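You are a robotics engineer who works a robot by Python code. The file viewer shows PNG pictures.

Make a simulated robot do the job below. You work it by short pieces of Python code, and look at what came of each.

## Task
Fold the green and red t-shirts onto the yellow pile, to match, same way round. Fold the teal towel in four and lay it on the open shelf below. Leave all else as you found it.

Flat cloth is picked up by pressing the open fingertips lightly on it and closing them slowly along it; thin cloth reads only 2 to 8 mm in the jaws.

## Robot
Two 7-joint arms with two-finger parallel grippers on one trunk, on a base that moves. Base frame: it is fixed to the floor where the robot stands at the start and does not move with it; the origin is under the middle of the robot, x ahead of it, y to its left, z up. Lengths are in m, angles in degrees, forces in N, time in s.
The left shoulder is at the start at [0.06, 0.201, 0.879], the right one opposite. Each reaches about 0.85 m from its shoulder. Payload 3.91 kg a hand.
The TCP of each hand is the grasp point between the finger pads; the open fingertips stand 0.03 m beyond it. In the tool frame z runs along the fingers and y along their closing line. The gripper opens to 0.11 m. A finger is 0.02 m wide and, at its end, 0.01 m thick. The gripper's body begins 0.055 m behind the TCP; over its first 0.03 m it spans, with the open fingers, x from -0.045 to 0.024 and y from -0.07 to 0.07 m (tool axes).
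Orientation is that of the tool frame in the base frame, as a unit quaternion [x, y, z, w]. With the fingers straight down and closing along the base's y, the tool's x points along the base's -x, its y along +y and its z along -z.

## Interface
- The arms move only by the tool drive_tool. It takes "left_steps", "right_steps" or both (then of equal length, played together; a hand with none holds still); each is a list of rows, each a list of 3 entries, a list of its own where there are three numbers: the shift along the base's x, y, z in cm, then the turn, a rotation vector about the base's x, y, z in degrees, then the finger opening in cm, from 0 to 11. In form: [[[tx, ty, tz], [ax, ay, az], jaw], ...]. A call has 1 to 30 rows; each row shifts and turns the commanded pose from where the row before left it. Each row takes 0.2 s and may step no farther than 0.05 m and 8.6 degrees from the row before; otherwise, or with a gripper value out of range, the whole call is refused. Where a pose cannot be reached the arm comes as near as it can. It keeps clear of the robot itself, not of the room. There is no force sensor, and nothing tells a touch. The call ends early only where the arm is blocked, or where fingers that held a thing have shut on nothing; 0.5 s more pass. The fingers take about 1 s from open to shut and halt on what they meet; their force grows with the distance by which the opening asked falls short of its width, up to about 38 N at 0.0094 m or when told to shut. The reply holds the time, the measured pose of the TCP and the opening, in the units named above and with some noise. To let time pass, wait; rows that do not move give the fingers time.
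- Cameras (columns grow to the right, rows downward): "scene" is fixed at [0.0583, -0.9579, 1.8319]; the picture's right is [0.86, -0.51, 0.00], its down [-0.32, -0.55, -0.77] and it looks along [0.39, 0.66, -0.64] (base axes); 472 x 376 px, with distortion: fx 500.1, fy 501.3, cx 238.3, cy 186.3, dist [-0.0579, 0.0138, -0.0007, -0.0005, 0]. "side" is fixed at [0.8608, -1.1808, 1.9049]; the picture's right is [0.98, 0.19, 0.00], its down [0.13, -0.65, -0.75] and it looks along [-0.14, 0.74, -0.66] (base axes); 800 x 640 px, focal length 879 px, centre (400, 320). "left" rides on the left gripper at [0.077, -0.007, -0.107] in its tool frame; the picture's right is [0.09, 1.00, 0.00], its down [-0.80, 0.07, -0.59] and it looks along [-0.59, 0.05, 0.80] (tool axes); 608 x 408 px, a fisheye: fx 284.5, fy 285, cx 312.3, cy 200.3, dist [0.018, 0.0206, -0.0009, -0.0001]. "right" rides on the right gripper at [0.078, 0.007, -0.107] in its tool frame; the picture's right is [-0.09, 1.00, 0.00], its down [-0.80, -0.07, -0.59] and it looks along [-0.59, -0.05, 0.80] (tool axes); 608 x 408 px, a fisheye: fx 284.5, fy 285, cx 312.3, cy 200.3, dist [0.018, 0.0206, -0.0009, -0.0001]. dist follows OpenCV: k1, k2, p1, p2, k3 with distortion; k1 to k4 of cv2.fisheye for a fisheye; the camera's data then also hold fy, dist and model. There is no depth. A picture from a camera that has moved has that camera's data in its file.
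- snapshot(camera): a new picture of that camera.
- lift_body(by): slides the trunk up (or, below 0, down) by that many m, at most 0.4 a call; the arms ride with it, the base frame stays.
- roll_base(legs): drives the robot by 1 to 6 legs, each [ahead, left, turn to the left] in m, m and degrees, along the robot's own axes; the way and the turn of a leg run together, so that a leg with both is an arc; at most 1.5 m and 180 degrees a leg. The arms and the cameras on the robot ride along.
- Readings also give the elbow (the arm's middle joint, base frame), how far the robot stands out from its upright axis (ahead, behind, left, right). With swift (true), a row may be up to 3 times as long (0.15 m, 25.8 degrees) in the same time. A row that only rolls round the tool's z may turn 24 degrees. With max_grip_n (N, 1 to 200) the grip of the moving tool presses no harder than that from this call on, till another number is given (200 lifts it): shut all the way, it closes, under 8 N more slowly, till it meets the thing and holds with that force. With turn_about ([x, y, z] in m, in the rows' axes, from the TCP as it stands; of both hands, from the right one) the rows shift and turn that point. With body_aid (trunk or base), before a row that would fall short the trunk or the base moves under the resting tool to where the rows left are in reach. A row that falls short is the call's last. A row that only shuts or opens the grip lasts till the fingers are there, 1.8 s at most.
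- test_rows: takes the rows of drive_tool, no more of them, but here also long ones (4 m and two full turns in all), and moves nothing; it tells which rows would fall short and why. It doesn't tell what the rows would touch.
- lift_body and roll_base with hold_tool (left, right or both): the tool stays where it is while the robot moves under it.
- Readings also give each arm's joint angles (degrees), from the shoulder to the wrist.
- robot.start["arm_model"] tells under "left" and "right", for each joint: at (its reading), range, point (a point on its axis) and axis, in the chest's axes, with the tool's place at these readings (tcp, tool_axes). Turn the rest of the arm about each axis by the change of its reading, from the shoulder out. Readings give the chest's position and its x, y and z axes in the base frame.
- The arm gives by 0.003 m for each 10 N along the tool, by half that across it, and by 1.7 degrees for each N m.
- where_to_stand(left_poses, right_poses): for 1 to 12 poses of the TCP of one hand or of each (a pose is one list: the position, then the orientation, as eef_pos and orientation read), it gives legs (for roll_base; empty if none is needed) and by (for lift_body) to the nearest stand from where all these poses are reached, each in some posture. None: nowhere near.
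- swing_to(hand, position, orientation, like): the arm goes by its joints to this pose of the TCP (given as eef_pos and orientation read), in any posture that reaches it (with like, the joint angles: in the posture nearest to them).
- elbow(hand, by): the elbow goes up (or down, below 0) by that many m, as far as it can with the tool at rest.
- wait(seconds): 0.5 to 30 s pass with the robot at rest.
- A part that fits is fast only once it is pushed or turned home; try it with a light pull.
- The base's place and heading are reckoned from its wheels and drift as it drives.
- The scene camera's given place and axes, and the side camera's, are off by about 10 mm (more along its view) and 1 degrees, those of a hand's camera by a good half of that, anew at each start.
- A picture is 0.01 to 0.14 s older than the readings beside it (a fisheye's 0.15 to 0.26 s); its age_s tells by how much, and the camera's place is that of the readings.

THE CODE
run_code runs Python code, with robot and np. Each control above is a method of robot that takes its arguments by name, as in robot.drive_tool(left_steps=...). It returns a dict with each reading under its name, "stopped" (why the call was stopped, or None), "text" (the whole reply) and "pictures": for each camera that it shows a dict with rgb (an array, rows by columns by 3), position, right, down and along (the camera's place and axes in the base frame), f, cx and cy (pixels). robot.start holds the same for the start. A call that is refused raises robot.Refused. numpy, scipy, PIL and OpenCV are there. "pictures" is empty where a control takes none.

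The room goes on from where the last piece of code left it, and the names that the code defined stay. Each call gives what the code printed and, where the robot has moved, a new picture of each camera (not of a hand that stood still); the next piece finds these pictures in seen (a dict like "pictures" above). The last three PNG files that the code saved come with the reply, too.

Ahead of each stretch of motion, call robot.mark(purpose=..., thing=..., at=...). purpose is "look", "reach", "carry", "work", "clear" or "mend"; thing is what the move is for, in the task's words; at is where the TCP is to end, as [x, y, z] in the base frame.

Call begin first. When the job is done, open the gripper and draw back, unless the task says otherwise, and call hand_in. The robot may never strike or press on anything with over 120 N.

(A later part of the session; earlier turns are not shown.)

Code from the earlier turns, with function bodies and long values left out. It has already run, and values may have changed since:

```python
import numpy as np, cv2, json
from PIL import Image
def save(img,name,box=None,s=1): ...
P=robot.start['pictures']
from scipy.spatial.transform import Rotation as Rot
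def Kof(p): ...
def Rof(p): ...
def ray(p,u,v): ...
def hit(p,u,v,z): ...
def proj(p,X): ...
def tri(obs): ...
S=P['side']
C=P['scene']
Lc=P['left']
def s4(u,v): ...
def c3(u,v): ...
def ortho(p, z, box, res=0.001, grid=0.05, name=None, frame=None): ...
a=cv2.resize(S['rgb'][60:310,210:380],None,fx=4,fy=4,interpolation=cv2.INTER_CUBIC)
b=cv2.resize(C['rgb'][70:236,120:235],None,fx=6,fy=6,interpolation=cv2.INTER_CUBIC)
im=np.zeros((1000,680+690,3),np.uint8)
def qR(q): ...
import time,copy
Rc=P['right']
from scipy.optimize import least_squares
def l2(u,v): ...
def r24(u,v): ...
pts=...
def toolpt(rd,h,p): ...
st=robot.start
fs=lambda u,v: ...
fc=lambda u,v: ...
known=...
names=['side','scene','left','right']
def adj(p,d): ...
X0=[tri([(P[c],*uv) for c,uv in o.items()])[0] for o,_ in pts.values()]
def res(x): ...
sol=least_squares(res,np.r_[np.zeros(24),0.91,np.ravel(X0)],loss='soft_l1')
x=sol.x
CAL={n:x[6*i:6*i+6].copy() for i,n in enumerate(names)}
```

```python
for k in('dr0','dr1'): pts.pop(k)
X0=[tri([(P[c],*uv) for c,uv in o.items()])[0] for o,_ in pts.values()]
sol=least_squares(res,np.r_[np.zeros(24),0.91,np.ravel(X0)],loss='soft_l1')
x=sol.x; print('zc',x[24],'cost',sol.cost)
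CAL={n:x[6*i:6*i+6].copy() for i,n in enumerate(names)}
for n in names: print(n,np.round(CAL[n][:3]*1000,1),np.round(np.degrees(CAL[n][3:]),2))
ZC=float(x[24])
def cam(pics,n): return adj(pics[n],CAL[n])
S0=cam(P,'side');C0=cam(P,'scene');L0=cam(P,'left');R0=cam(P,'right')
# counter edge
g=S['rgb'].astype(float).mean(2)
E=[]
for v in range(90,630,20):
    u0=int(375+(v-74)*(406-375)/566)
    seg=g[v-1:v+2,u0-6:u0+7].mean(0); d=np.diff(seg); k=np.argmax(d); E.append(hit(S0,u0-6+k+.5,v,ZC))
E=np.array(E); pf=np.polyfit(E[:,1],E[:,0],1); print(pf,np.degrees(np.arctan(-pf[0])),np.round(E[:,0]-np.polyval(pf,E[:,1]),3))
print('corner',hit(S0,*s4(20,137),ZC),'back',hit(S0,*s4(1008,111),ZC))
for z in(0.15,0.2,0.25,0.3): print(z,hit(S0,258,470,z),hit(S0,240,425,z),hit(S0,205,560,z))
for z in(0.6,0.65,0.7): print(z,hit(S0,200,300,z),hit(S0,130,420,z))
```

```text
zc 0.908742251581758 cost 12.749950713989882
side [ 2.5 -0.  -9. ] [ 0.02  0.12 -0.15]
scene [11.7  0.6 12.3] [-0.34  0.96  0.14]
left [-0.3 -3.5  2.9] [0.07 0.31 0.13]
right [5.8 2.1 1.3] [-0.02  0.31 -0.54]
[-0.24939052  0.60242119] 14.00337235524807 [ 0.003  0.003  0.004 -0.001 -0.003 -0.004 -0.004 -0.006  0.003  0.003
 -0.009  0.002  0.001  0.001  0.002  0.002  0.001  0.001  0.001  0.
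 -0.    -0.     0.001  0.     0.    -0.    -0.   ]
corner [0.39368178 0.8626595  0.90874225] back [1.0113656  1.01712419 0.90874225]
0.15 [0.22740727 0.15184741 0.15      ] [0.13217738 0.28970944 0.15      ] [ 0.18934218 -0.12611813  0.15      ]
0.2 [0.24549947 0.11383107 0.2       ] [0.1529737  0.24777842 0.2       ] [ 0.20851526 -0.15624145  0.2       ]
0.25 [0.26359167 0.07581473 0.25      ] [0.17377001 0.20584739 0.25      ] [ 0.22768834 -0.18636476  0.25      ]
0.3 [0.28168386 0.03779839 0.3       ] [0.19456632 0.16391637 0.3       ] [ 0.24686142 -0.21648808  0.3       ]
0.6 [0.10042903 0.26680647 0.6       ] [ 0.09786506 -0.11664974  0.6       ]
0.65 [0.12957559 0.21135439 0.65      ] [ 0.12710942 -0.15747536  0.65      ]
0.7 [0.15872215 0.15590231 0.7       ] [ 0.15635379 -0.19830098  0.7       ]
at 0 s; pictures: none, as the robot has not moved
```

```python
ANG=np.radians(14.0); O=np.array([0.391,0.862,0.0])
RW=Rot.from_euler('z',ANG).as_matrix()
def W2B(p): return np.asarray(p,float)@RW.T+O     # counter frame (u into wall, v to the left) -> true base frame
def B2W(p): return (np.asarray(p,float)-O)@RW
def wh(c,u,v,h=0.003): return B2W(hit(c,u,v,ZC+h))
def orthoW(c,box,res=0.001,h=0.003,grid=0.05,name=None): return ortho(c,ZC+h,box,res,grid,name,W2B)
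np.set_printoptions(precision=3,suppress=True,linewidth=150)
s10=lambda u,v:(385+(u+.5)/10-.5,60+(v+.5)/10-.5)
l6=lambda u,v:(480+(u+.5)/6-.5,150+(v+.5)/6-.5)
for nm,o in {'top far-fold corner':[(S0,*s10(1058,575)),(C0,*c3(547,249)),(L0,*l6(180,750))],
 'top near-fold corner':[(S0,*s10(312,612)),(L0,*l6(312,305))],
 'top far shoulder':[(S0,*s10(938,207)),(L0,*l6(577,633))],
 'top near shoulder':[(S0,*s10(220,230)),(C0,*c3(343,243))],
 'top far neck':[(S0,*s10(765,187)),(L0,*l6(660,525))],
 'bot near-fold':[(S0,*s10(258,685)),(L0,*l6(305,215))]}.items():
    X,e=tri(o); print(nm,B2W(X)-[0,0,ZC],e)
for nm,uv in {'hemL':(1046,524),'hemR':(1073,897),'slRlow':(531,895),'slRtop':(320,955),'neckR':(150,683),'neckL':(181,569),'armL':(553,485),'armR':(507,850),'slLlow':(584,448),'slLtop':(432,388),'shL':(287,484),'shR':(207,783)}.items():
    print(nm,wh(S0,*s4(*uv))[:2])
print('robot',B2W([0,0,0]))
orthoW(S0,(-0.1,0.68,-1.45,0.08),0.0011,name='a.png')
AM=robot.start['arm_model']
def fk(h,q):
    m=AM[h]; R=np.eye(3); t=np.zeros(3); ptsj=[]; axs=[]
    for i in range(7):
        p=R@np.array(m['point'][i])+t; a=R@np.array(m['axis'][i]); a/=np.linalg.norm(a); ptsj.append(p); axs.append(a)
        Ri=Rot.from_rotvec(a*np.radians(q[i]-m['at'][i])).as_matrix(); R=Ri@R; t=Ri@(t-p)+p
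    return R@np.array(m['tcp'])+t, R@np.array(m['tool_axes']).T, np.array(ptsj), np.array(axs)
print(fk('left',AM['left']['at'])[:2])
save(S['rgb'],'b.png',(0,250,330,640),3)
```

```text
top far-fold corner [ 0.261 -0.303  0.032] [0.0023, 0.0056, 0.0038]
top near-fold corner [ 0.086 -0.317  0.032] [0.0032, 0.0032]
top far shoulder [ 0.251 -0.127  0.035] [0.0019, 0.0019]
top near shoulder [ 0.077 -0.136  0.043] [0.0019, 0.0019]
top far neck [ 0.212 -0.102  0.029] [0.0023, 0.0023]
bot near-fold [ 0.074 -0.308  0.01 ] [0.0026, 0.0026]
hemL [ 0.537 -0.502]
hemR [ 0.469 -0.826]
slRlow [ 0.217 -0.81 ]
slRtop [ 0.115 -0.85 ]
neckR [ 0.05  -0.625]
neckL [ 0.072 -0.52 ]
armL [ 0.28  -0.447]
armR [ 0.211 -0.775]
slLlow [ 0.303 -0.409]
slLtop [ 0.227 -0.338]
shL [ 0.136 -0.438]
shR [ 0.073 -0.713]
robot [-0.588 -0.742  0.   ]
(array([0.45 , 0.241, 0.236]), array([[-1.   , -0.001,  0.003],
       [-0.001,  1.   ,  0.002],
       [-0.003,  0.002, -1.   ]]))
at 0 s; pictures: a.png, b.png
```

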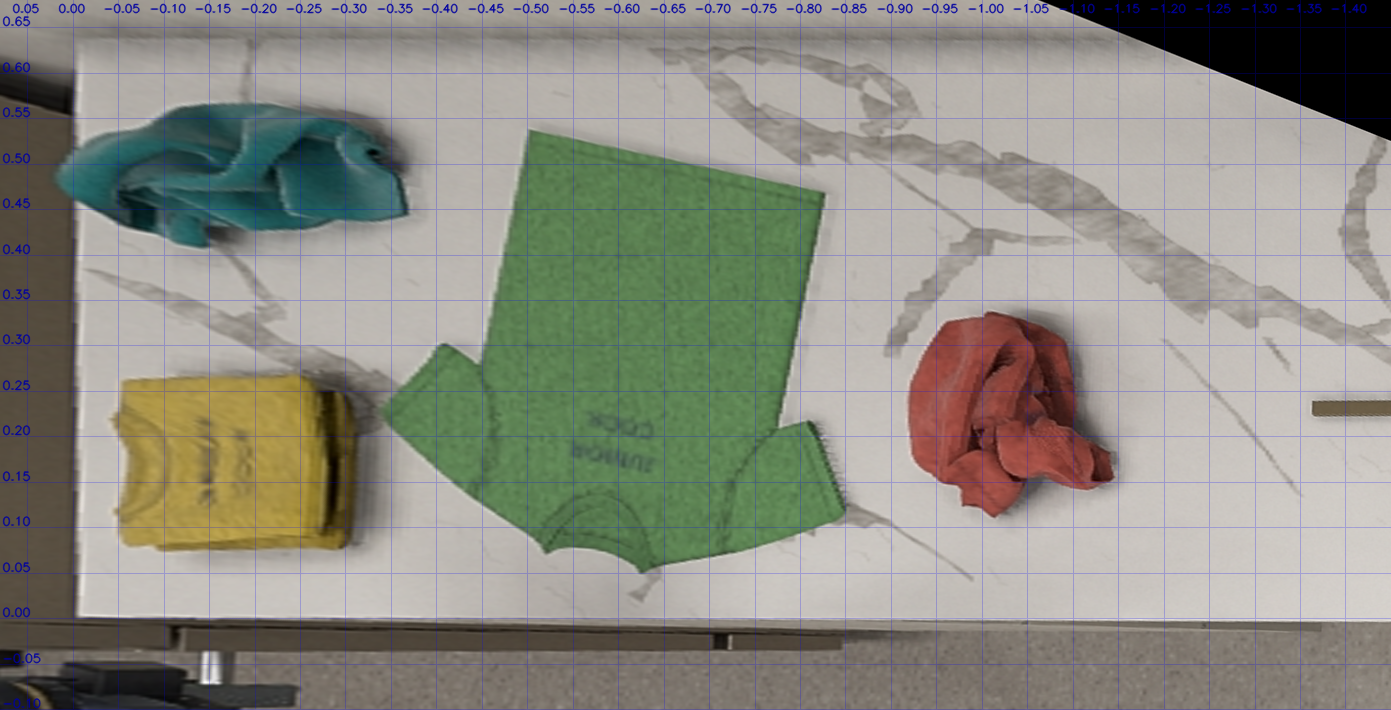

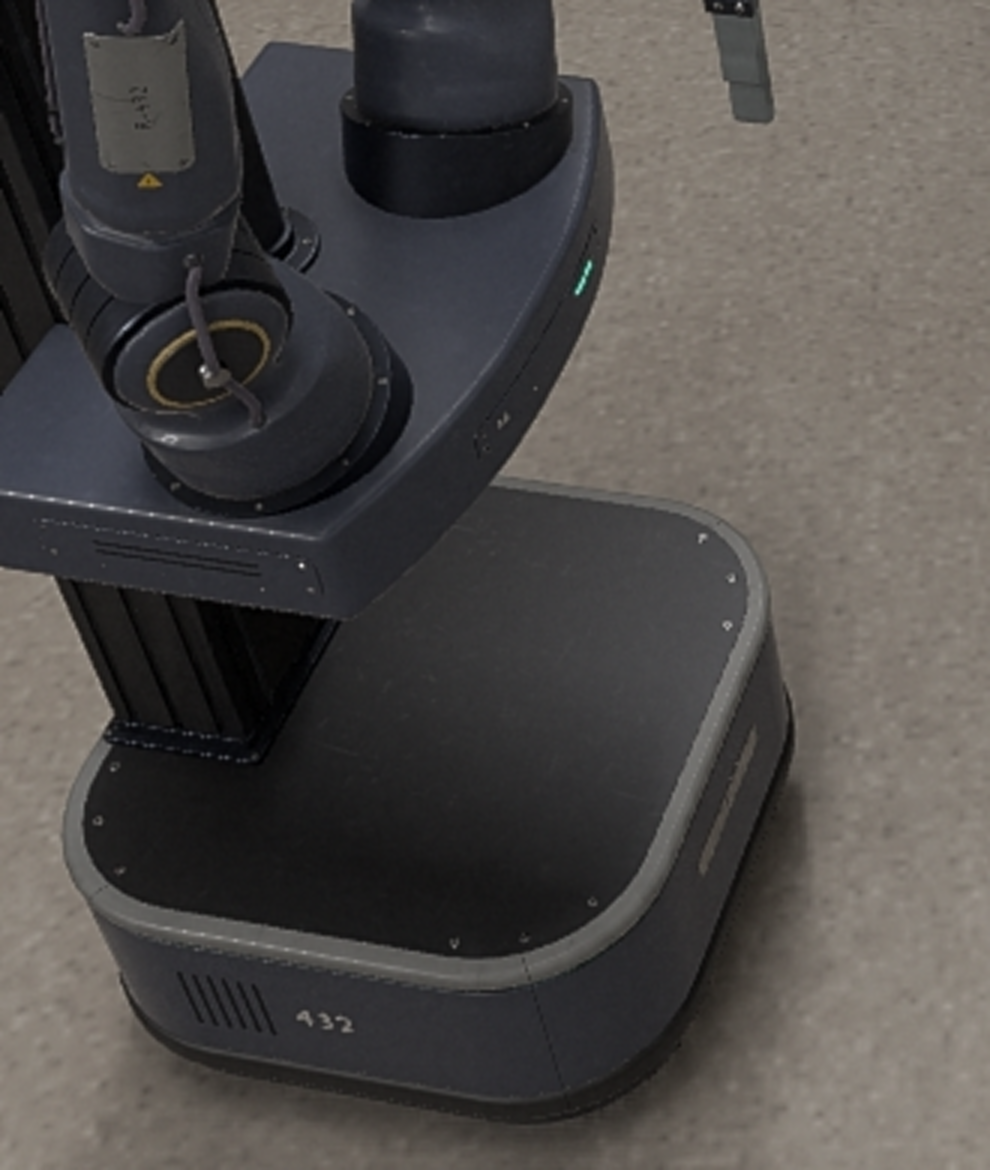

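```python
for uv in [(793,750),(700,940),(630,1070),(540,1120),(200,1065),(122,1000)]:
    print(uv,hit(S0,uv[0]/3,250+uv[1]/3,0.03))
for z in (0.25,0.28,0.31):
  print(z,[hit(S0,uv[0]/3,250+uv[1]/3,z)[:2] for uv in [(760,650),(670,870),(400,975),(200,935),(600,487),(65,830)]])
RDEF=np.diag([-1.,1,-1])
def ori(yaw=0,fwd=0,side=0):
    # counter frame. yaw about z; then fingers lean toward +u by fwd, toward +v by side
    r=np.radians([side,-fwd,0]); return Rot.from_rotvec(r).as_matrix()@Rot.from_euler('z',yaw,degrees=True).as_matrix()@RDEF
def oriL(yaw=0,lean=0,roll=0):
    # yaw about z, then lean about the closing axis (+: fingers point away from the camera side), then roll about tool x (+: fingers point to tool +y)
    return Rot.from_euler('z',yaw,degrees=True).as_matrix()@RDEF@Rot.from_euler('y',-lean,degrees=True).as_matrix()@Rot.from_euler('x',-roll,degrees=True).as_matrix()
print(oriL(0,30)[:,2],ori(0,30)[:,2],oriL(0,0,20)[:,2],ori(0,0,20)[:,2])
def ik(h,pW,RWt,base,zc=1.146,q0=None):
    # base=(u,v,heading deg) in counter frame
    Rb=Rot.from_euler('z',base[2],degrees=True).as_matrix(); ob=np.array([base[0],base[1],zc])
    p=Rb.T@(np.array(pW)-ob); R=Rb.T@RWt
    lo,hi=np.array(AM[h]['range']).T
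    q=np.array(q0 if q0 is not None else ([-10,45,0,70,0,65,0]),float)
    for it in range(150):
        t,Rt,J,A=fk(h,q)
        e=np.r_[p-t,0.3*Rot.from_matrix(R@Rt.T).as_rotvec()]
        Jm=np.r_[np.cross(A,t-J).T,0.3*A.T]
        Ji=Jm.T@np.linalg.inv(Jm@Jm.T+1e-4*np.eye(6))
        mid=(lo+hi)/2; g=-0.05*((q-mid)/((hi-lo)/2))**3*(it<100)
        dq=np.degrees(Ji@e+(np.eye(7)-Ji@Jm)@g); dq*=min(1,10/(abs(dq).max()+1e-9))
        q=np.clip(q+dq,lo+1,hi-1)
    t,Rt,J,A=fk(h,q)
    return dict(err=np.linalg.norm(p-t),aerr=np.degrees(Rot.from_matrix(R@Rt.T).magnitude()),q=q,chain=np.array([J[1],J[3],J[5],t])@Rb.T+ob)
def segd(a,b,c,d):
    s=np.linspace(0,1,25)[:,None]; A=a+(b-a)*s;B=c+(d-c)*s; return np.linalg.norm(A[:,None]-B[None],axis=2).min()
def both(pl,Rl,pr,Rr,base,zc=1.146,tag=''):
    a=ik('left',pl,Rl,base,zc);b=ik('right',pr,Rr,base,zc)
    d=min(segd(a['chain'][i],a['chain'][i+1],b['chain'][j],b['chain'][j+1]) for i in range(3) for j in range(3))
    print(tag,'L %.3f %.1f'%(a['err'],a['aerr']),a['q'].round(),'R %.3f %.1f'%(b['err'],b['aerr']),b['q'].round(),'gap %.3f'%d)
zt=ZC+0.03
b=(-0.34,-0.6,0)
both((0.132,-0.458,zt),ori(-100),(0.078,-0.702,zt),ori(80),b,tag='pick')
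both((0.0,-0.475,zt+.42),ori(-90,20),(0.0,-0.725,zt+.42),ori(90,20),b,tag='hang')
both((0.42,-0.475,zt),ori(-90,25),(0.42,-0.725,zt),ori(90,25),b,tag='lay O1')
for hd in(-30,-45):
  for dv,z in((-0.15,.43),(-0.3,.3),(-0.45,0.15),(-0.4,0)):
    b=(-0.39,-0.2,hd)
    both((0.34,-0.2+dv,zt+z),ori(0,30,-10),(0.09,-0.2+dv,zt+z),ori(0,20,-10),b,tag='O2 %d %.2f %.2f'%(hd,dv,z))
```

```text
(793, 750) [0.232 0.15  0.03 ]
(700, 940) [ 0.216 -0.05   0.03 ]
(630, 1070) [ 0.201 -0.173  0.03 ]
(540, 1120) [ 0.147 -0.227  0.03 ]
(200, 1065) [-0.135 -0.234  0.03 ]
(122, 1000) [-0.225 -0.192  0.03 ]
0.25 [array([0.249, 0.083]), array([ 0.249, -0.129]), array([ 0.089, -0.251]), array([-0.068, -0.248]), array([0.059, 0.228]), array([-0.212, -0.182])]
0.28 [array([0.26 , 0.061]), array([ 0.261, -0.149]), array([ 0.103, -0.268]), array([-0.051, -0.265]), array([0.073, 0.202]), array([-0.192, -0.2  ])]
0.31 [array([0.272, 0.038]), array([ 0.272, -0.168]), array([ 0.117, -0.285]), array([-0.034, -0.282]), array([0.088, 0.177]), array([-0.173, -0.219])]
[ 0.5    0.    -0.866] [ 0.5    0.    -0.866] [ 0.     0.342 -0.94 ] [ 0.     0.342 -0.94 ]
pick L 0.000 0.0 [ -3.  46.   5. 100. -36.  43. -64.] R 0.000 0.0 [-16.  44.  -1. 110. -33.  36. -37.] gap 0.250
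hang L 0.000 0.0 [-28.  -2.  16.  89. -27.  91. -51.] R 0.000 0.0 [-28.  -2.  16.  89. -27.  91. -51.] gap 0.250
lay O1 L 0.000 0.0 [ -5.  78.   3.  35. -32.  47. -71.] R 0.000 0.0 [ -5.  78.   2.  35. -32.  47. -71.] gap 0.250
O2 -30 -0.15 0.43 L 0.176 32.2 [ -9.  67. -17.   3. -12. 113.  23.] R 0.000 0.0 [-53.  48. -10.  32. -22.  97.  10.] gap 0.095
O2 -30 -0.30 0.30 L 0.220 37.0 [-14.  84. -19.   3. -12. 105.  34.] R 0.000 0.0 [-37.  36.  -9.  67. -23.  68.   3.] gap 0.122
O2 -30 -0.45 0.15 L 0.425 69.9 [-12. 109. -23.   3. -14. 114.  37.] R 0.000 0.0 [-15.  44.  -9.  73. -21.  46. -12.] gap 0.193
O2 -30 -0.40 0.00 L 0.262 36.0 [-10. 110. -25.   3. -11.  80.  47.] R 0.000 0.0 [-19.  57. -15.  83. -23.  24.  -1.] gap 0.145
O2 -45 -0.15 0.43 L 0.000 0.0 [ -5.  36. -23.  25. -11.  84.  27.] R 0.084 14.6 [-59.  74.  -2.   3. -25. 114.  -2.] gap 0.068
O2 -45 -0.30 0.30 L 0.000 0.0 [ -9.  54. -25.  25. -11.  73.  40.] R 0.000 0.0 [-44.  50.  -4.  50. -21.  73.  -2.] gap 0.133
O2 -45 -0.45 0.15 L 0.242 36.9 [ -2.  94. -25.   3. -11.  94.  46.] R 0.000 0.0 [-26.  58.  -4.  55. -20.  54. -15.] gap 0.148
O2 -45 -0.40 0.00 L 0.000 0.0 [ -3.  88. -29.  14.  -8.  53.  53.] R 0.000 0.0 [-28.  69.  -8.  67. -23.  33.  -4.] gap 0.154
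at 0 s; pictures: none, as the robot has not moved
```

```python
from scipy.interpolate import PchipInterpolator
from scipy.spatial.transform import Slerp
OFF={'R':np.eye(3),'t':np.zeros(3)}   # true base = R*told + t
def T2W(p): return B2W(np.asarray(p,float)@OFF['R'].T+OFF['t'])
def W2T(p): return (W2B(p)-OFF['t'])@OFF['R']
def RT2W(R): return RW.T@OFF['R']@R
def RW2T(R): return OFF['R'].T@RW@R
ST={'r':robot.start}; CMD={}
def sync(hs=('left','right'),jaw=False):
    r=ST['r']
    for h in hs:
        j=CMD[h][2] if (h in CMD and not jaw) else min(11,r[h+'_gripper_width']*100)
        CMD[h]=[np.array(r[h+'_eef_pos']),qR(r[h+'_orientation']),j]
sync()
def baseW():
    x,y,hd=ST['r']['robot x, y, heading']; p=T2W([x,y,0]); R=RT2W(Rot.from_euler('z',hd,degrees=True).as_matrix())
    return np.array([p[0],p[1],np.degrees(np.arctan2(R[1,0],R[0,0]))])
def tcp(h): return T2W(ST['r'][h+'_eef_pos'])
def cur(h): return T2W(CMD[h][0]),RT2W(CMD[h][1]),CMD[h][2]
def rep():
    r=ST['r']; print('t',r['time'],'stopped',r['stopped'],'base',baseW(),'chest z',r['chest position'][2],'out',r['stands out'])
    for h in('left','right'):
        R=qR(r[h+'_orientation'])
        print(' ',h,'W',np.round(tcp(h)-[0,0,ZC],4).tolist(),'err mm',np.round(1000*(tcp(h)-cur(h)[0]),1),'deg %.1f'%np.degrees(Rot.from_matrix(R@CMD[h][1].T).magnitude()),'jaw %.1f mm'%(1000*r[h+'_gripper_width']),'q',np.round(r[h+'_joint angles']),'elb',T2W(r[h+'_elbow']))
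def Z(u,v,h): return np.array([u,v,ZC+h])
def plan(L=None,R=None,step=0.04,astep=7.5,ease=True,minrows=1):
    # L,R: lists of (posW|None, oriW|None, jaw|None), same length
    hs={h:w for h,w in(('left',L),('right',R)) if w}
    K=len(next(iter(hs.values()))); T={}
    for h,w in hs.items():
        assert len(w)==K
        p,Rm,j=[CMD[h][0]],[CMD[h][1]],[CMD[h][2]]
        for a,b,c in w:
            p.append(p[-1] if a is None else W2T(a)); Rm.append(Rm[-1] if b is None else RW2T(b)); j.append(j[-1] if c is None else c)
        T[h]=(np.array(p),Rot.from_matrix(np.array(Rm)),np.array(j,float))
    steps=np.broadcast_to(step,(K,))
    d=np.array([max(max(np.linalg.norm(p[i+1]-p[i])/steps[i],np.degrees((r[i+1]*r[i].inv()).magnitude())/astep,abs(j[i+1]-j[i])/2.5,0.3) for p,r,j in T.values()) for i in range(K)])
    t=np.r_[0,np.cumsum(d)]
    N=max(minrows,int(np.ceil(t[-1]+(1 if ease and t[-1]>1.5 else 0))))
    while True:
        w=np.ones(N)
        if ease and N>=4: w[0]=0.55;w[-1]=0.45
        s=np.clip(np.r_[0,np.cumsum(w)]/w.sum()*t[-1],0,t[-1]); out={};ok=True
        for h,(p,r,j) in T.items():
            ps=PchipInterpolator(t,p)(s); rs=Slerp(t,r)(s); js=np.interp(s,t,j)
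            dp=np.diff(ps,axis=0); dr=(rs[1:]*rs[:-1].inv()).as_rotvec(degrees=True)
            if np.linalg.norm(dp,axis=1).max()>0.0495 or np.linalg.norm(dr,axis=1).max()>8.5: ok=False
            out[h]=[[(100*a).round(4).tolist(),b.round(4).tolist(),float(np.clip(round(c,2),0,11))] for a,b,c in zip(dp,dr,js[1:])]
        if ok: return out
        N+=1
def test(rows):
    n=len(next(iter(rows.values())))
    if n>30:
        k=int(np.ceil(n/30)); nr={}
        for h,rs in rows.items():
            nr[h]=[]
            for i in range(0,n,k):
                g=rs[i:i+k]; r=Rot.identity()
                for a in g: r=Rot.from_rotvec(a[1],degrees=True)*r
                nr[h].append([np.sum([a[0] for a in g],0).tolist(),r.as_rotvec(degrees=True).tolist(),g[-1][2]])
        rows=nr
    t=robot.test_rows(**{h+'_steps':v for h,v in rows.items()})['text']; print(n,'rows:',t[:900]); return t
def run(rows,quiet=False,**kw):
    n=len(next(iter(rows.values())))
    for i in range(0,n,30):
        r=robot.drive_tool(**{h+'_steps':v[i:i+30] for h,v in rows.items()},**kw); ST['r']=r
        for h,v in rows.items():
            for a,b,c in v[i:i+30]:
                CMD[h]=[CMD[h][0]+np.array(a)/100,Rot.from_rotvec(b,degrees=True).as_matrix()@CMD[h][1],c]
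        if r['stopped']:
            print('STOPPED',r['stopped']); rep(); sync(rows.keys()); return False
    if not quiet: rep()
    return True
def mark(purpose,thing,at): robot.mark(purpose=purpose,thing=thing,at=[round(float(a),3) for a in W2T(at)])
def leg_to(u,v,hd):
    b=baseW(); th=np.radians(hd-b[2]); d=Rot.from_euler('z',-b[2],degrees=True).as_matrix()[:2,:2]@(np.array([u,v])-b[:2])
    if abs(th)>1e-4:
        V=np.array([[np.sin(th),-(1-np.cos(th))],[1-np.cos(th),np.sin(th)]])/th; d=np.linalg.solve(V,d)
    return [round(float(d[0]),4),round(float(d[1]),4),round(float(np.degrees(th)),2)]
def roll(u,v,hd=0,**kw):
    ST['r']=robot.roll_base(legs=[leg_to(u,v,hd)],**kw); sync(); rep()
def lift(by,**kw):
    ST['r']=robot.lift_body(by=by,**kw); sync(); rep()
def hcam(pics,n):
    q=adj(pics[n],CAL[n])
    if n in('left','right'):
        q['position']=OFF['R']@q['position']+OFF['t']
        for k in('right','down','along'): q[k]=OFF['R']@q[k]
    return q
def snap(n): return hcam(robot.snapshot(camera=n)['pictures'],n)
mark('reach','green t-shirt',Z(0.13,-0.46,0.03))
print(leg_to(-0.295,-0.61,0))
roll(-0.295,-0.61,0)
lift(0.24,hold_tool='both')
```

```text
[0.2755, 0.1637, 13.8]
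t 2.4 stopped None base [-0.297 -0.617 -0.2  ] chest z 0.879 out [0.5, 0.29, 0.35, 0.3]
  left W [0.159, -0.3758, 0.2044] err mm [0. 0. 0.] deg 0.0 jaw 110.1 mm q [-15.  20.   2.  50. -22. 115.   8.] elb [-0.123 -0.335  1.188]
  right W [0.1333, -0.7414, 0.1674] err mm [0. 0. 0.] deg 0.0 jaw 110.1 mm q [-44.  20. -22.  64. -11. 104.  21.] elb [-0.152 -0.849  1.205]
t 6.5 stopped None base [-0.297 -0.617 -0.2  ] chest z 1.1183 out [0.5, 0.29, 0.37, 0.3]
  left W [0.1589, -0.376, 0.2031] err mm [0. 0. 0.] deg 0.0 jaw 110.1 mm q [ -6.  18.  -2.  95. -21.  70.  12.] elb [-0.13  -0.316  1.424]
  right W [0.1335, -0.7417, 0.1666] err mm [0. 0. 0.] deg 0.0 jaw 110.1 mm q [-37.  25. -23. 102. -11.  60.  22.] elb [-0.121 -0.841  1.436]
at 6 s; pictures: scene, right, left, side
```

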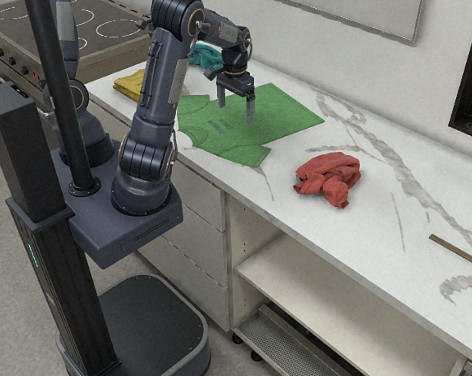

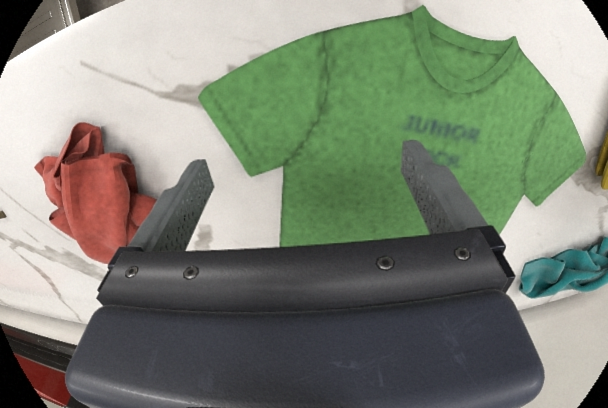

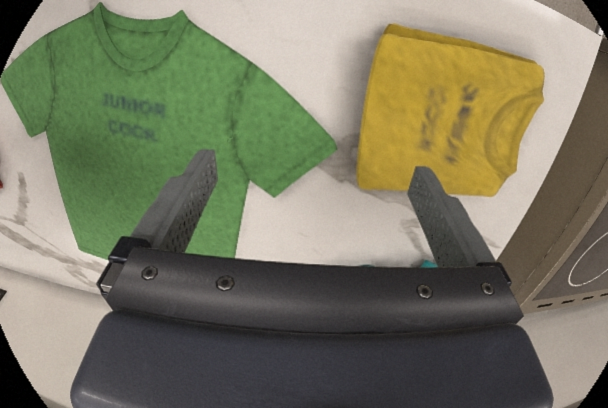

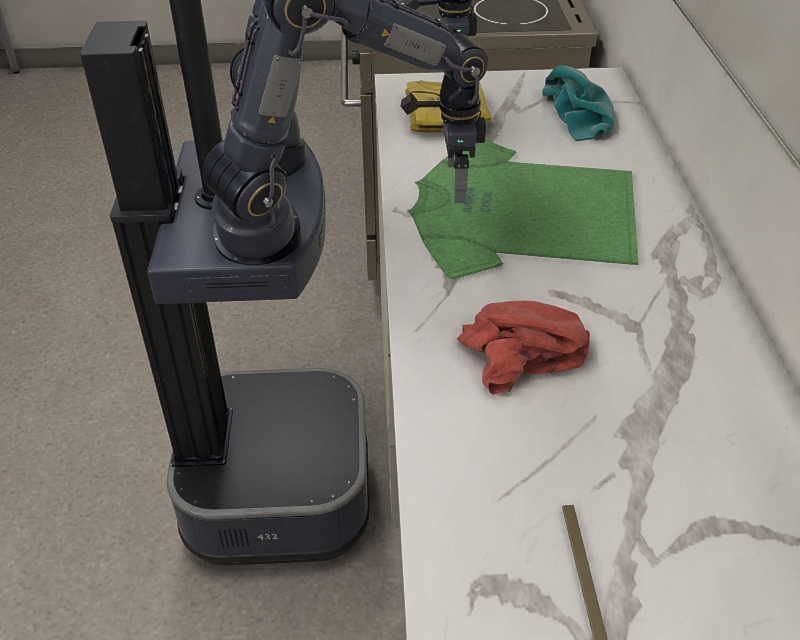

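```python
L1=hcam(seen,'left');R1=hcam(seen,'right');S1=hcam(seen,'side')
box=(0.0,0.4,-0.95,-0.0)
a=orthoW(L1,box,0.0008);b=orthoW(R1,box,0.0008)
Image.fromarray(np.vstack([a,b])).save('a.png')
ref={'neckR':(0.05,-0.625),'neckL':(0.072,-0.52),'slLlow':(0.303,-0.409),'slLtop':(0.227,-0.338),'slRlow':(0.217,-0.81),'slRtop':(0.115,-0.85),'armL':(0.28,-0.447),'armR':(0.211,-0.775)}
for k,uv in {'neckR':(100,2),'neckL':(183,10),'slLlow':(274,197),'slLtop':(338,147),'armL':(250,181),'slRlow':(32,137)}.items(): print('L',k,wh(L1,*uv,0.002)[:2]-ref[k])
for k,uv in {'neckR':(422,4),'neckL':(516,36),'slRlow':(252,176),'slRtop':(198,97),'armR':(283,167),'slLtop':(586,158)}.items(): print('R',k,wh(R1,*uv,0.002)[:2]-ref[k])
save(L1['rgb'],'b.png',(0,0,608,270),2.4)
```

```text
L neckR [ 0.001 -0.001]
L neckL [0.001 0.   ]
L slLlow [-0.    -0.008]
L slLtop [-0.003 -0.005]
L armL [ 0.    -0.002]
L slRlow [ 0.002 -0.007]
R neckR [-0.001 -0.004]
R neckL [-0.    -0.001]
R slRlow [ 0.    -0.004]
R slRtop [ 0.003 -0.001]
R armR [-0.001 -0.002]
R slLtop [-0.005 -0.007]
at 6 s; pictures: a.png, b.png
```

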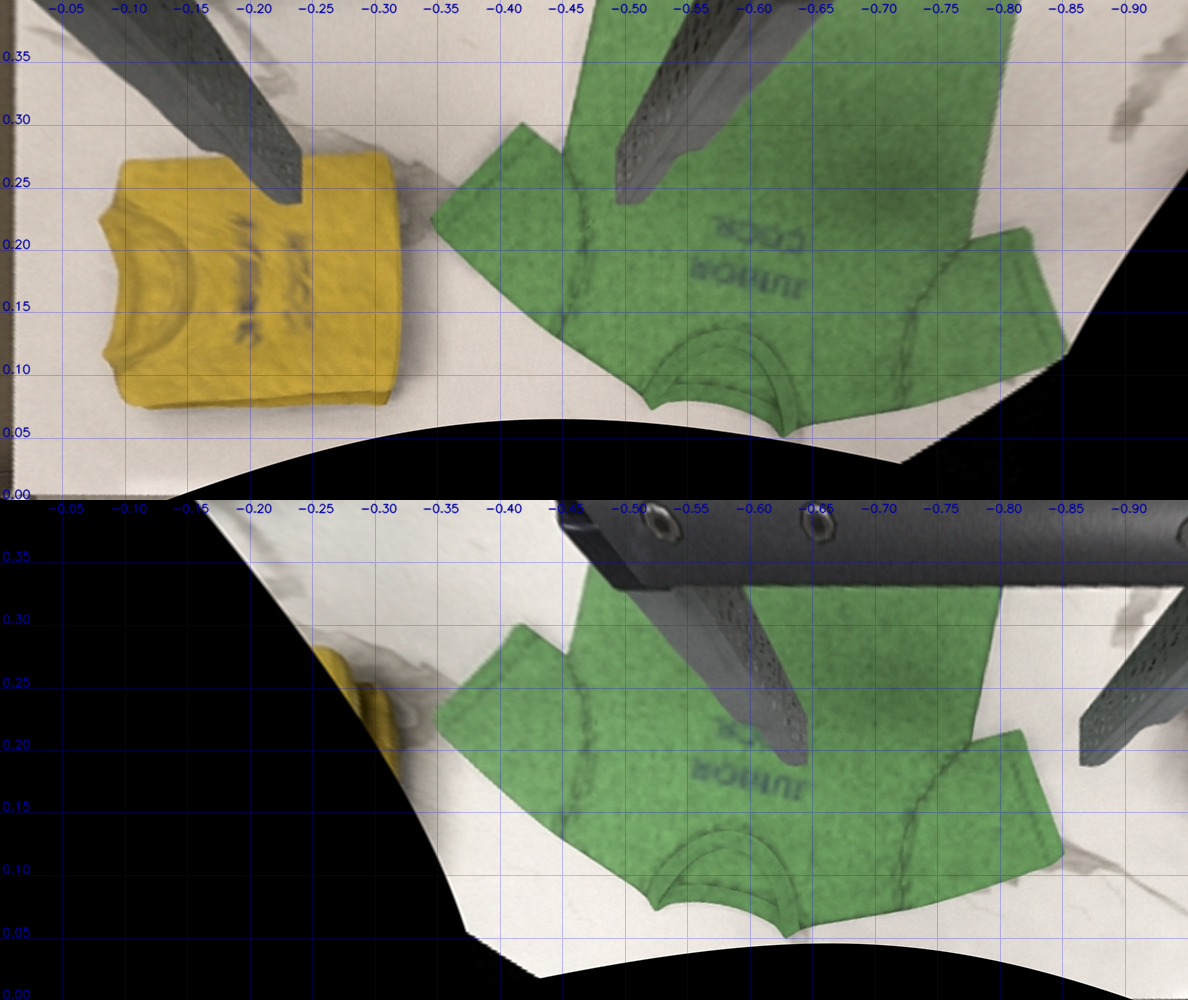

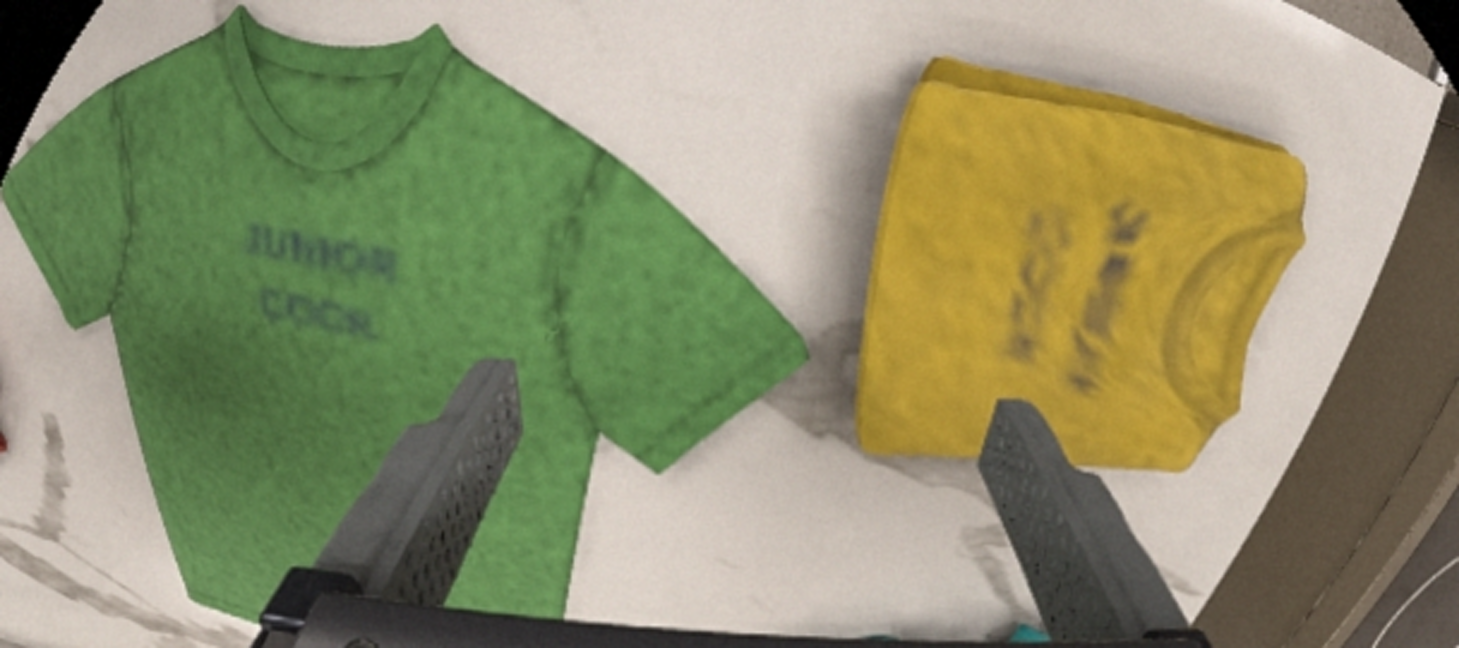

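```python
OFF['t']=RW@np.array([0,0.003,0])
gL=(0.147,-0.458);gR=(0.092,-0.712)
oL=ori(-102.3);oR=ori(77.7)
rows=plan(L=[(Z(*gL,0.08),oL,3.8),(Z(*gL,0.04),oL,3.8)],R=[(Z(*gR,0.08),oR,3.8),(Z(*gR,0.04),oR,3.8)],astep=8.3)
test(rows)
mark('reach','green t-shirt',Z(*gL,0.03))
run(rows)
```

```text
15 rows: every row is in reach
t 10.8 stopped None base [-0.297 -0.614 -0.2  ] chest z 1.1182 out [0.5, 0.29, 0.37, 0.29]
  left W [0.1455, -0.4582, 0.0427] err mm [-1.5 -0.2  2.7] deg 0.3 jaw 37.0 mm q [  1.  37.  12. 108. -38.  46. -64.] elb [-0.033 -0.316  1.372]
  right W [0.0908, -0.712, 0.0417] err mm [-1.2 -0.   1.7] deg 0.2 jaw 37.0 mm q [-25.  36.  -8. 116. -24.  37. -39.] elb [-0.058 -0.832  1.405]
at 11 s; pictures: scene, right, left, side
```

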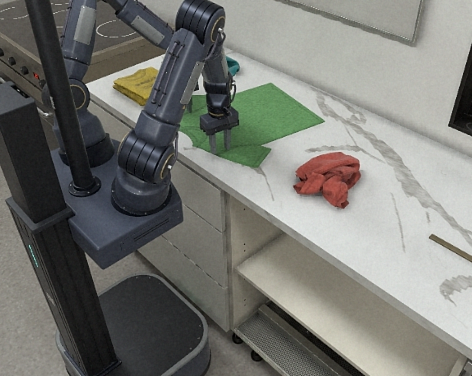

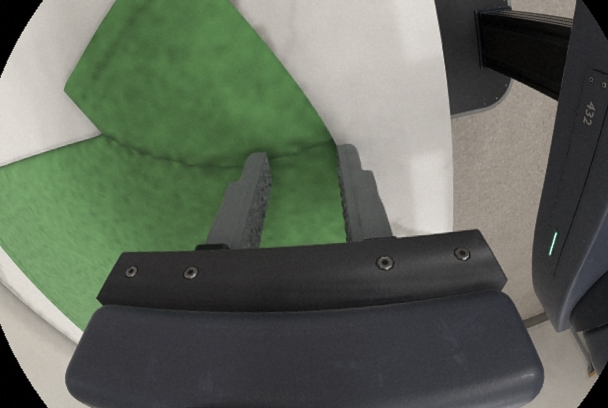

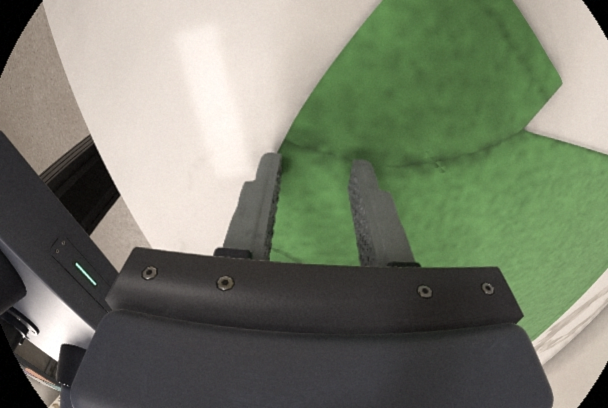

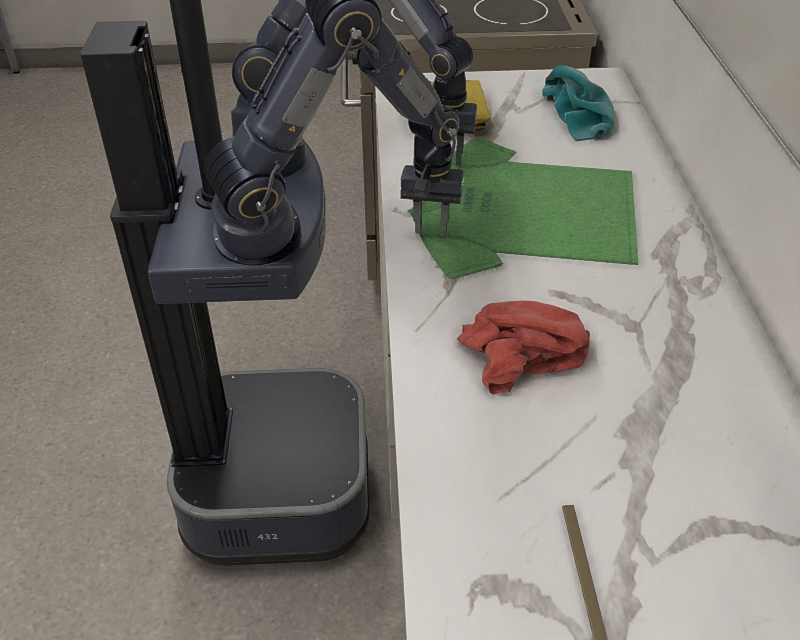

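```python
rows=plan(L=[(Z(*gL,0.027),None,None)],R=[(Z(*gR,0.027),None,None)],step=0.007)
run(rows)
```

```text
t 11.6 stopped None base [-0.297 -0.614 -0.2  ] chest z 1.1188 out [0.5, 0.29, 0.37, 0.29]
  left W [0.1458, -0.4583, 0.0334] err mm [-1.2 -0.3  6.4] deg 0.4 jaw 37.0 mm q [  1.  38.  11. 108. -39.  45. -63.] elb [-0.027 -0.318  1.369]
  right W [0.0907, -0.7119, 0.033] err mm [-1.3  0.1  6. ] deg 0.3 jaw 37.0 mm q [-25.  37.  -8. 117. -25.  35. -39.] elb [-0.052 -0.828  1.401]
at 12 s; pictures: scene, right, left, side
```

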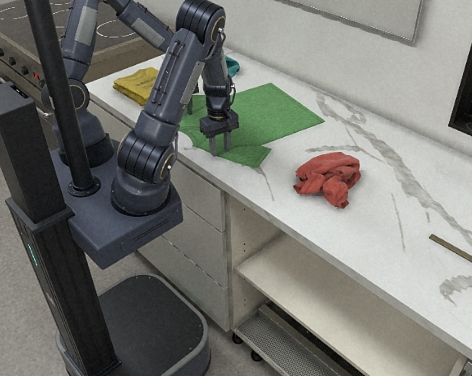

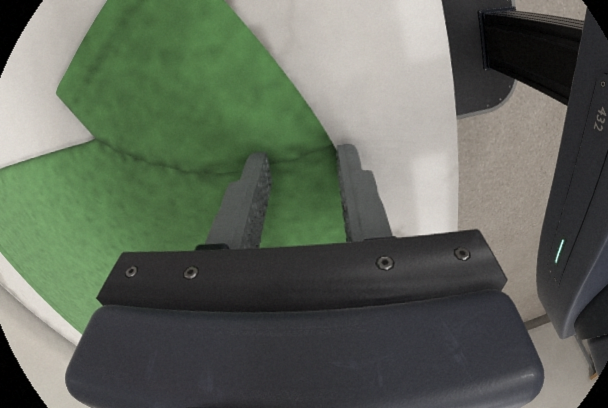

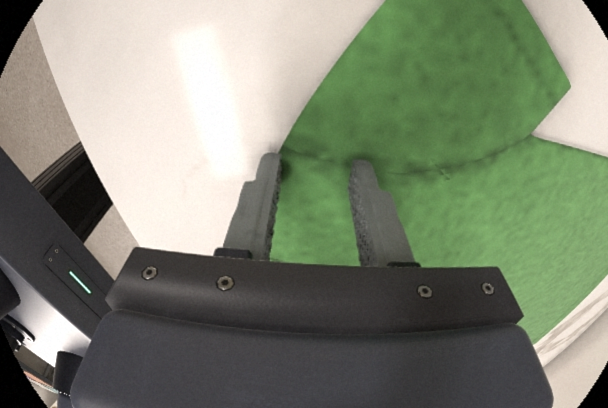

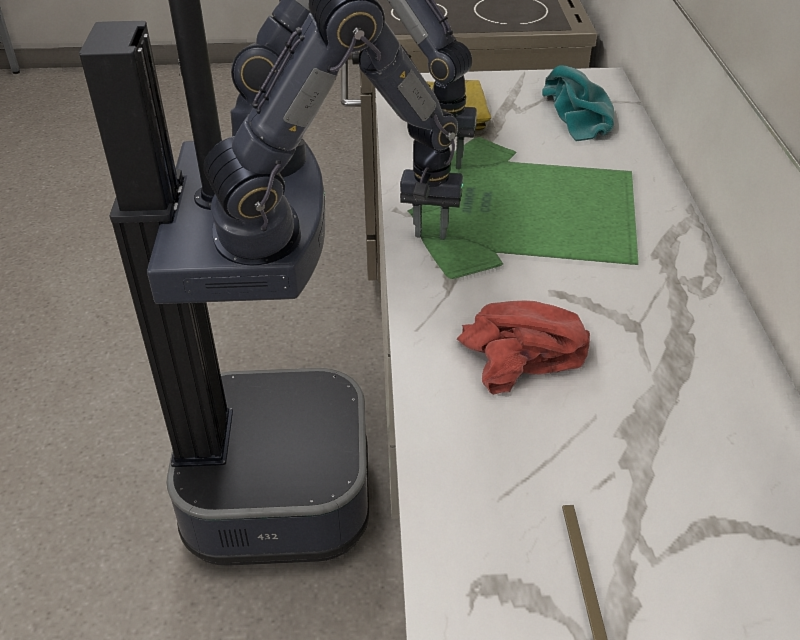

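```python
def close(hs=('left','right'),dz=0.0,rate=0.5,shift=None,**kw):
    n=int(np.ceil(max(CMD[h][2] for h in hs)/rate)); rows={}
    for h in hs:
        js=np.linspace(CMD[h][2],0,n+1)[1:]
        s=np.zeros(3) if not shift or h not in shift else (W2T(shift[h])-W2T([0,0,0]))*100/n
        rows[h]=[[(s+[0,0,dz*100 if i==0 else 0]).round(4).tolist(),[0,0,0],float(round(j,2))] for i,j in enumerate(js)]+[[[0,0,0],[0,0,0],0.0]]
    return run(rows,**kw)
mark('reach','green t-shirt',Z(*gL,0.033))
close(dz=0.0012)
```

```text
t 20.4 stopped None base [-0.297 -0.614 -0.2  ] chest z 1.1183 out [0.5, 0.29, 0.36, 0.29]
  left W [0.1464, -0.4586, 0.0336] err mm [-0.6 -0.6  5.4] deg 0.1 jaw 6.4 mm q [  0.  38.  11. 108. -39.  45. -63.] elb [-0.027 -0.319  1.368]
  right W [0.0915, -0.712, 0.0332] err mm [-0.5  0.   5. ] deg 0.5 jaw 6.2 mm q [-25.  37.  -8. 117. -25.  35. -39.] elb [-0.052 -0.828  1.401]
at 20 s; pictures: scene, right, left, side
```

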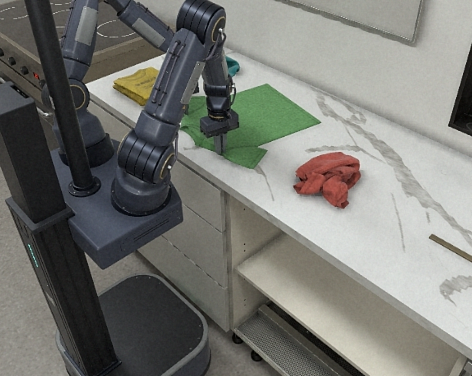

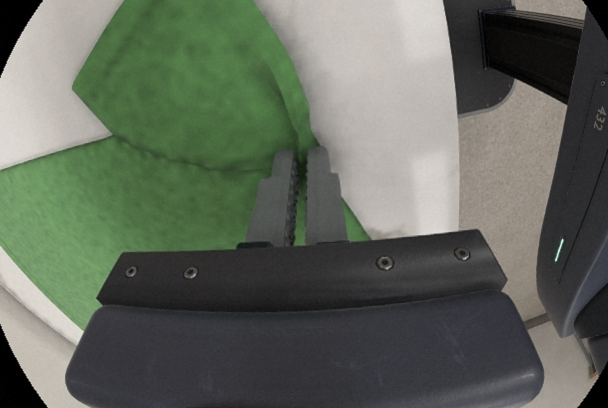

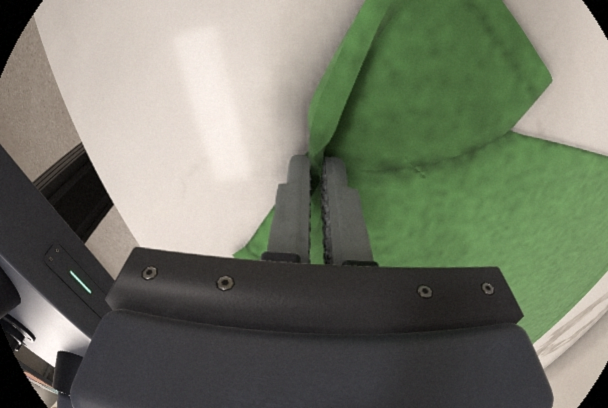

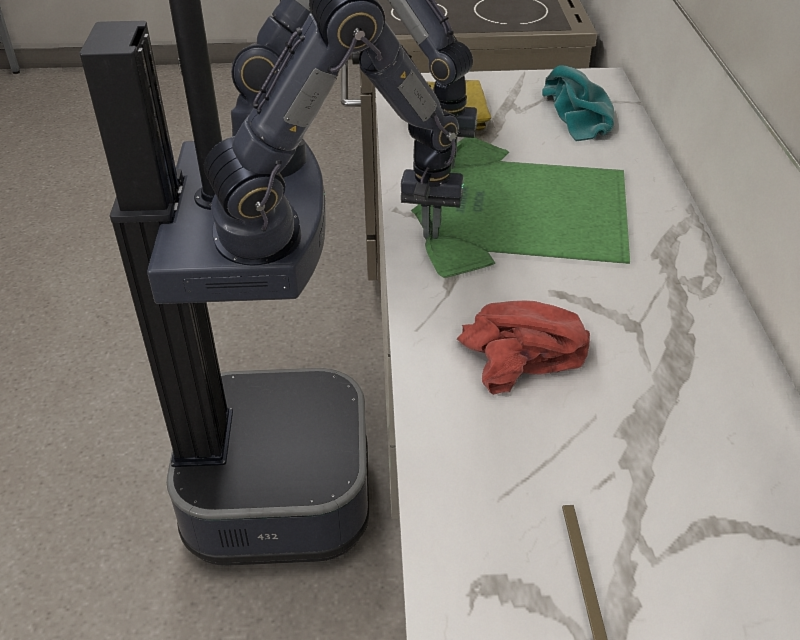

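```python
def pair(u,v,h,ang=0,w=0.129,oL=None,oR=None,jaw=None,fwd=0):
    t=np.array([-np.sin(np.radians(ang)),np.cos(np.radians(ang))])*w
    Rz=Rot.from_euler('z',ang,degrees=True).as_matrix()
    return (Z(u+t[0],v+t[1],h),Rz@ori(-90,fwd),jaw),(Z(u-t[0],v-t[1],h),Rz@ori(90,fwd),jaw)
def LR(ws): return dict(L=[w[0] for w in ws],R=[w[1] for w in ws])
ws=[pair(0.115,-0.586,0.09,-11.5),pair(0.06,-0.60,0.27,-5),pair(-0.035,-0.61,0.42,0)]
rows=plan(**LR(ws),step=0.035)
test(rows)
mark('work','green t-shirt',ws[-1][0][0])
t0=time.time();run(rows);print(time.time()-t0)
```

```text
14 rows: every row is in reach
t 24.3 stopped None base [-0.297 -0.614 -0.2  ] chest z 1.1183 out [0.32, 0.29, 0.4, 0.41]
  left W [-0.0355, -0.4816, 0.4223] err mm [-0.5 -0.6  2.3] deg 0.3 jaw 3.5 mm q [-15.  -4.  29.  88. -13. 110. -49.] elb [-0.26  -0.29   1.433]
  right W [-0.0366, -0.7386, 0.4222] err mm [-1.6  0.4  2.2] deg 0.2 jaw 3.5 mm q [-38.  -3.   9.  88. -14. 110. -46.] elb [-0.251 -0.94   1.432]
54.552550315856934
at 25 s; pictures: scene, right, left, side
```

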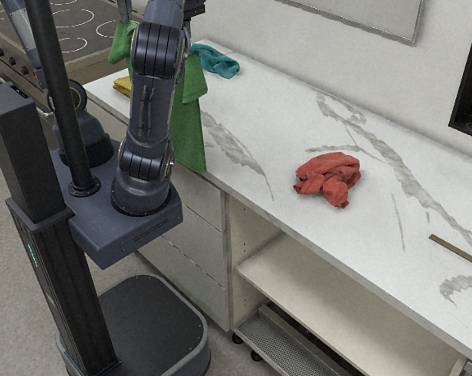

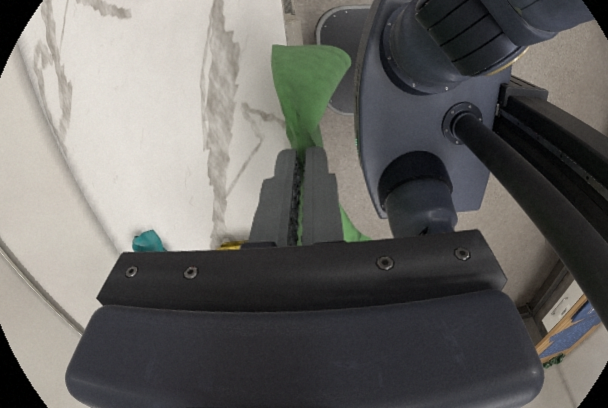

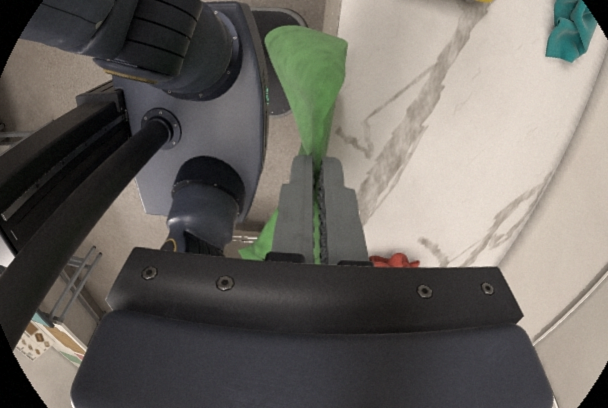

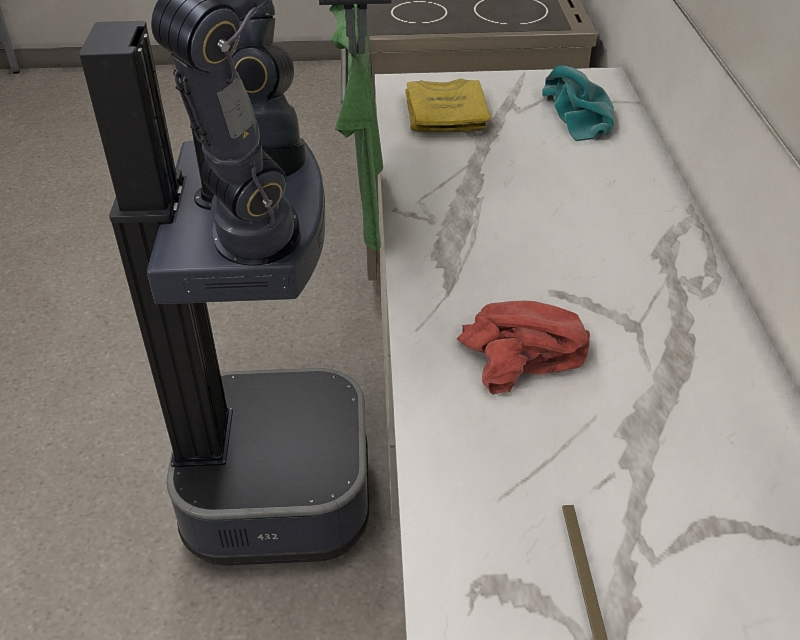

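```python
def crop(pic,box,s): return cv2.resize(np.asarray(pic['rgb'])[box[1]:box[3],box[0]:box[2]],None,fx=s,fy=s,interpolation=cv2.INTER_CUBIC)
def mont(ims,name):
    H=max(i.shape[0] for i in ims); Image.fromarray(np.hstack([np.pad(i,((0,H-i.shape[0]),(0,6),(0,0))) for i in ims])).save(name)
mont([crop(seen['side'],(310,0,410,270),3.5),crop(seen['scene'],(90,0,230,190),5)],'a.png')
mont([crop(seen['left'],(220,0,400,270),3.5),crop(seen['right'],(220,0,400,270),3.5)],'b.png')
```

```text
at 25 s; pictures: a.png, b.png
```

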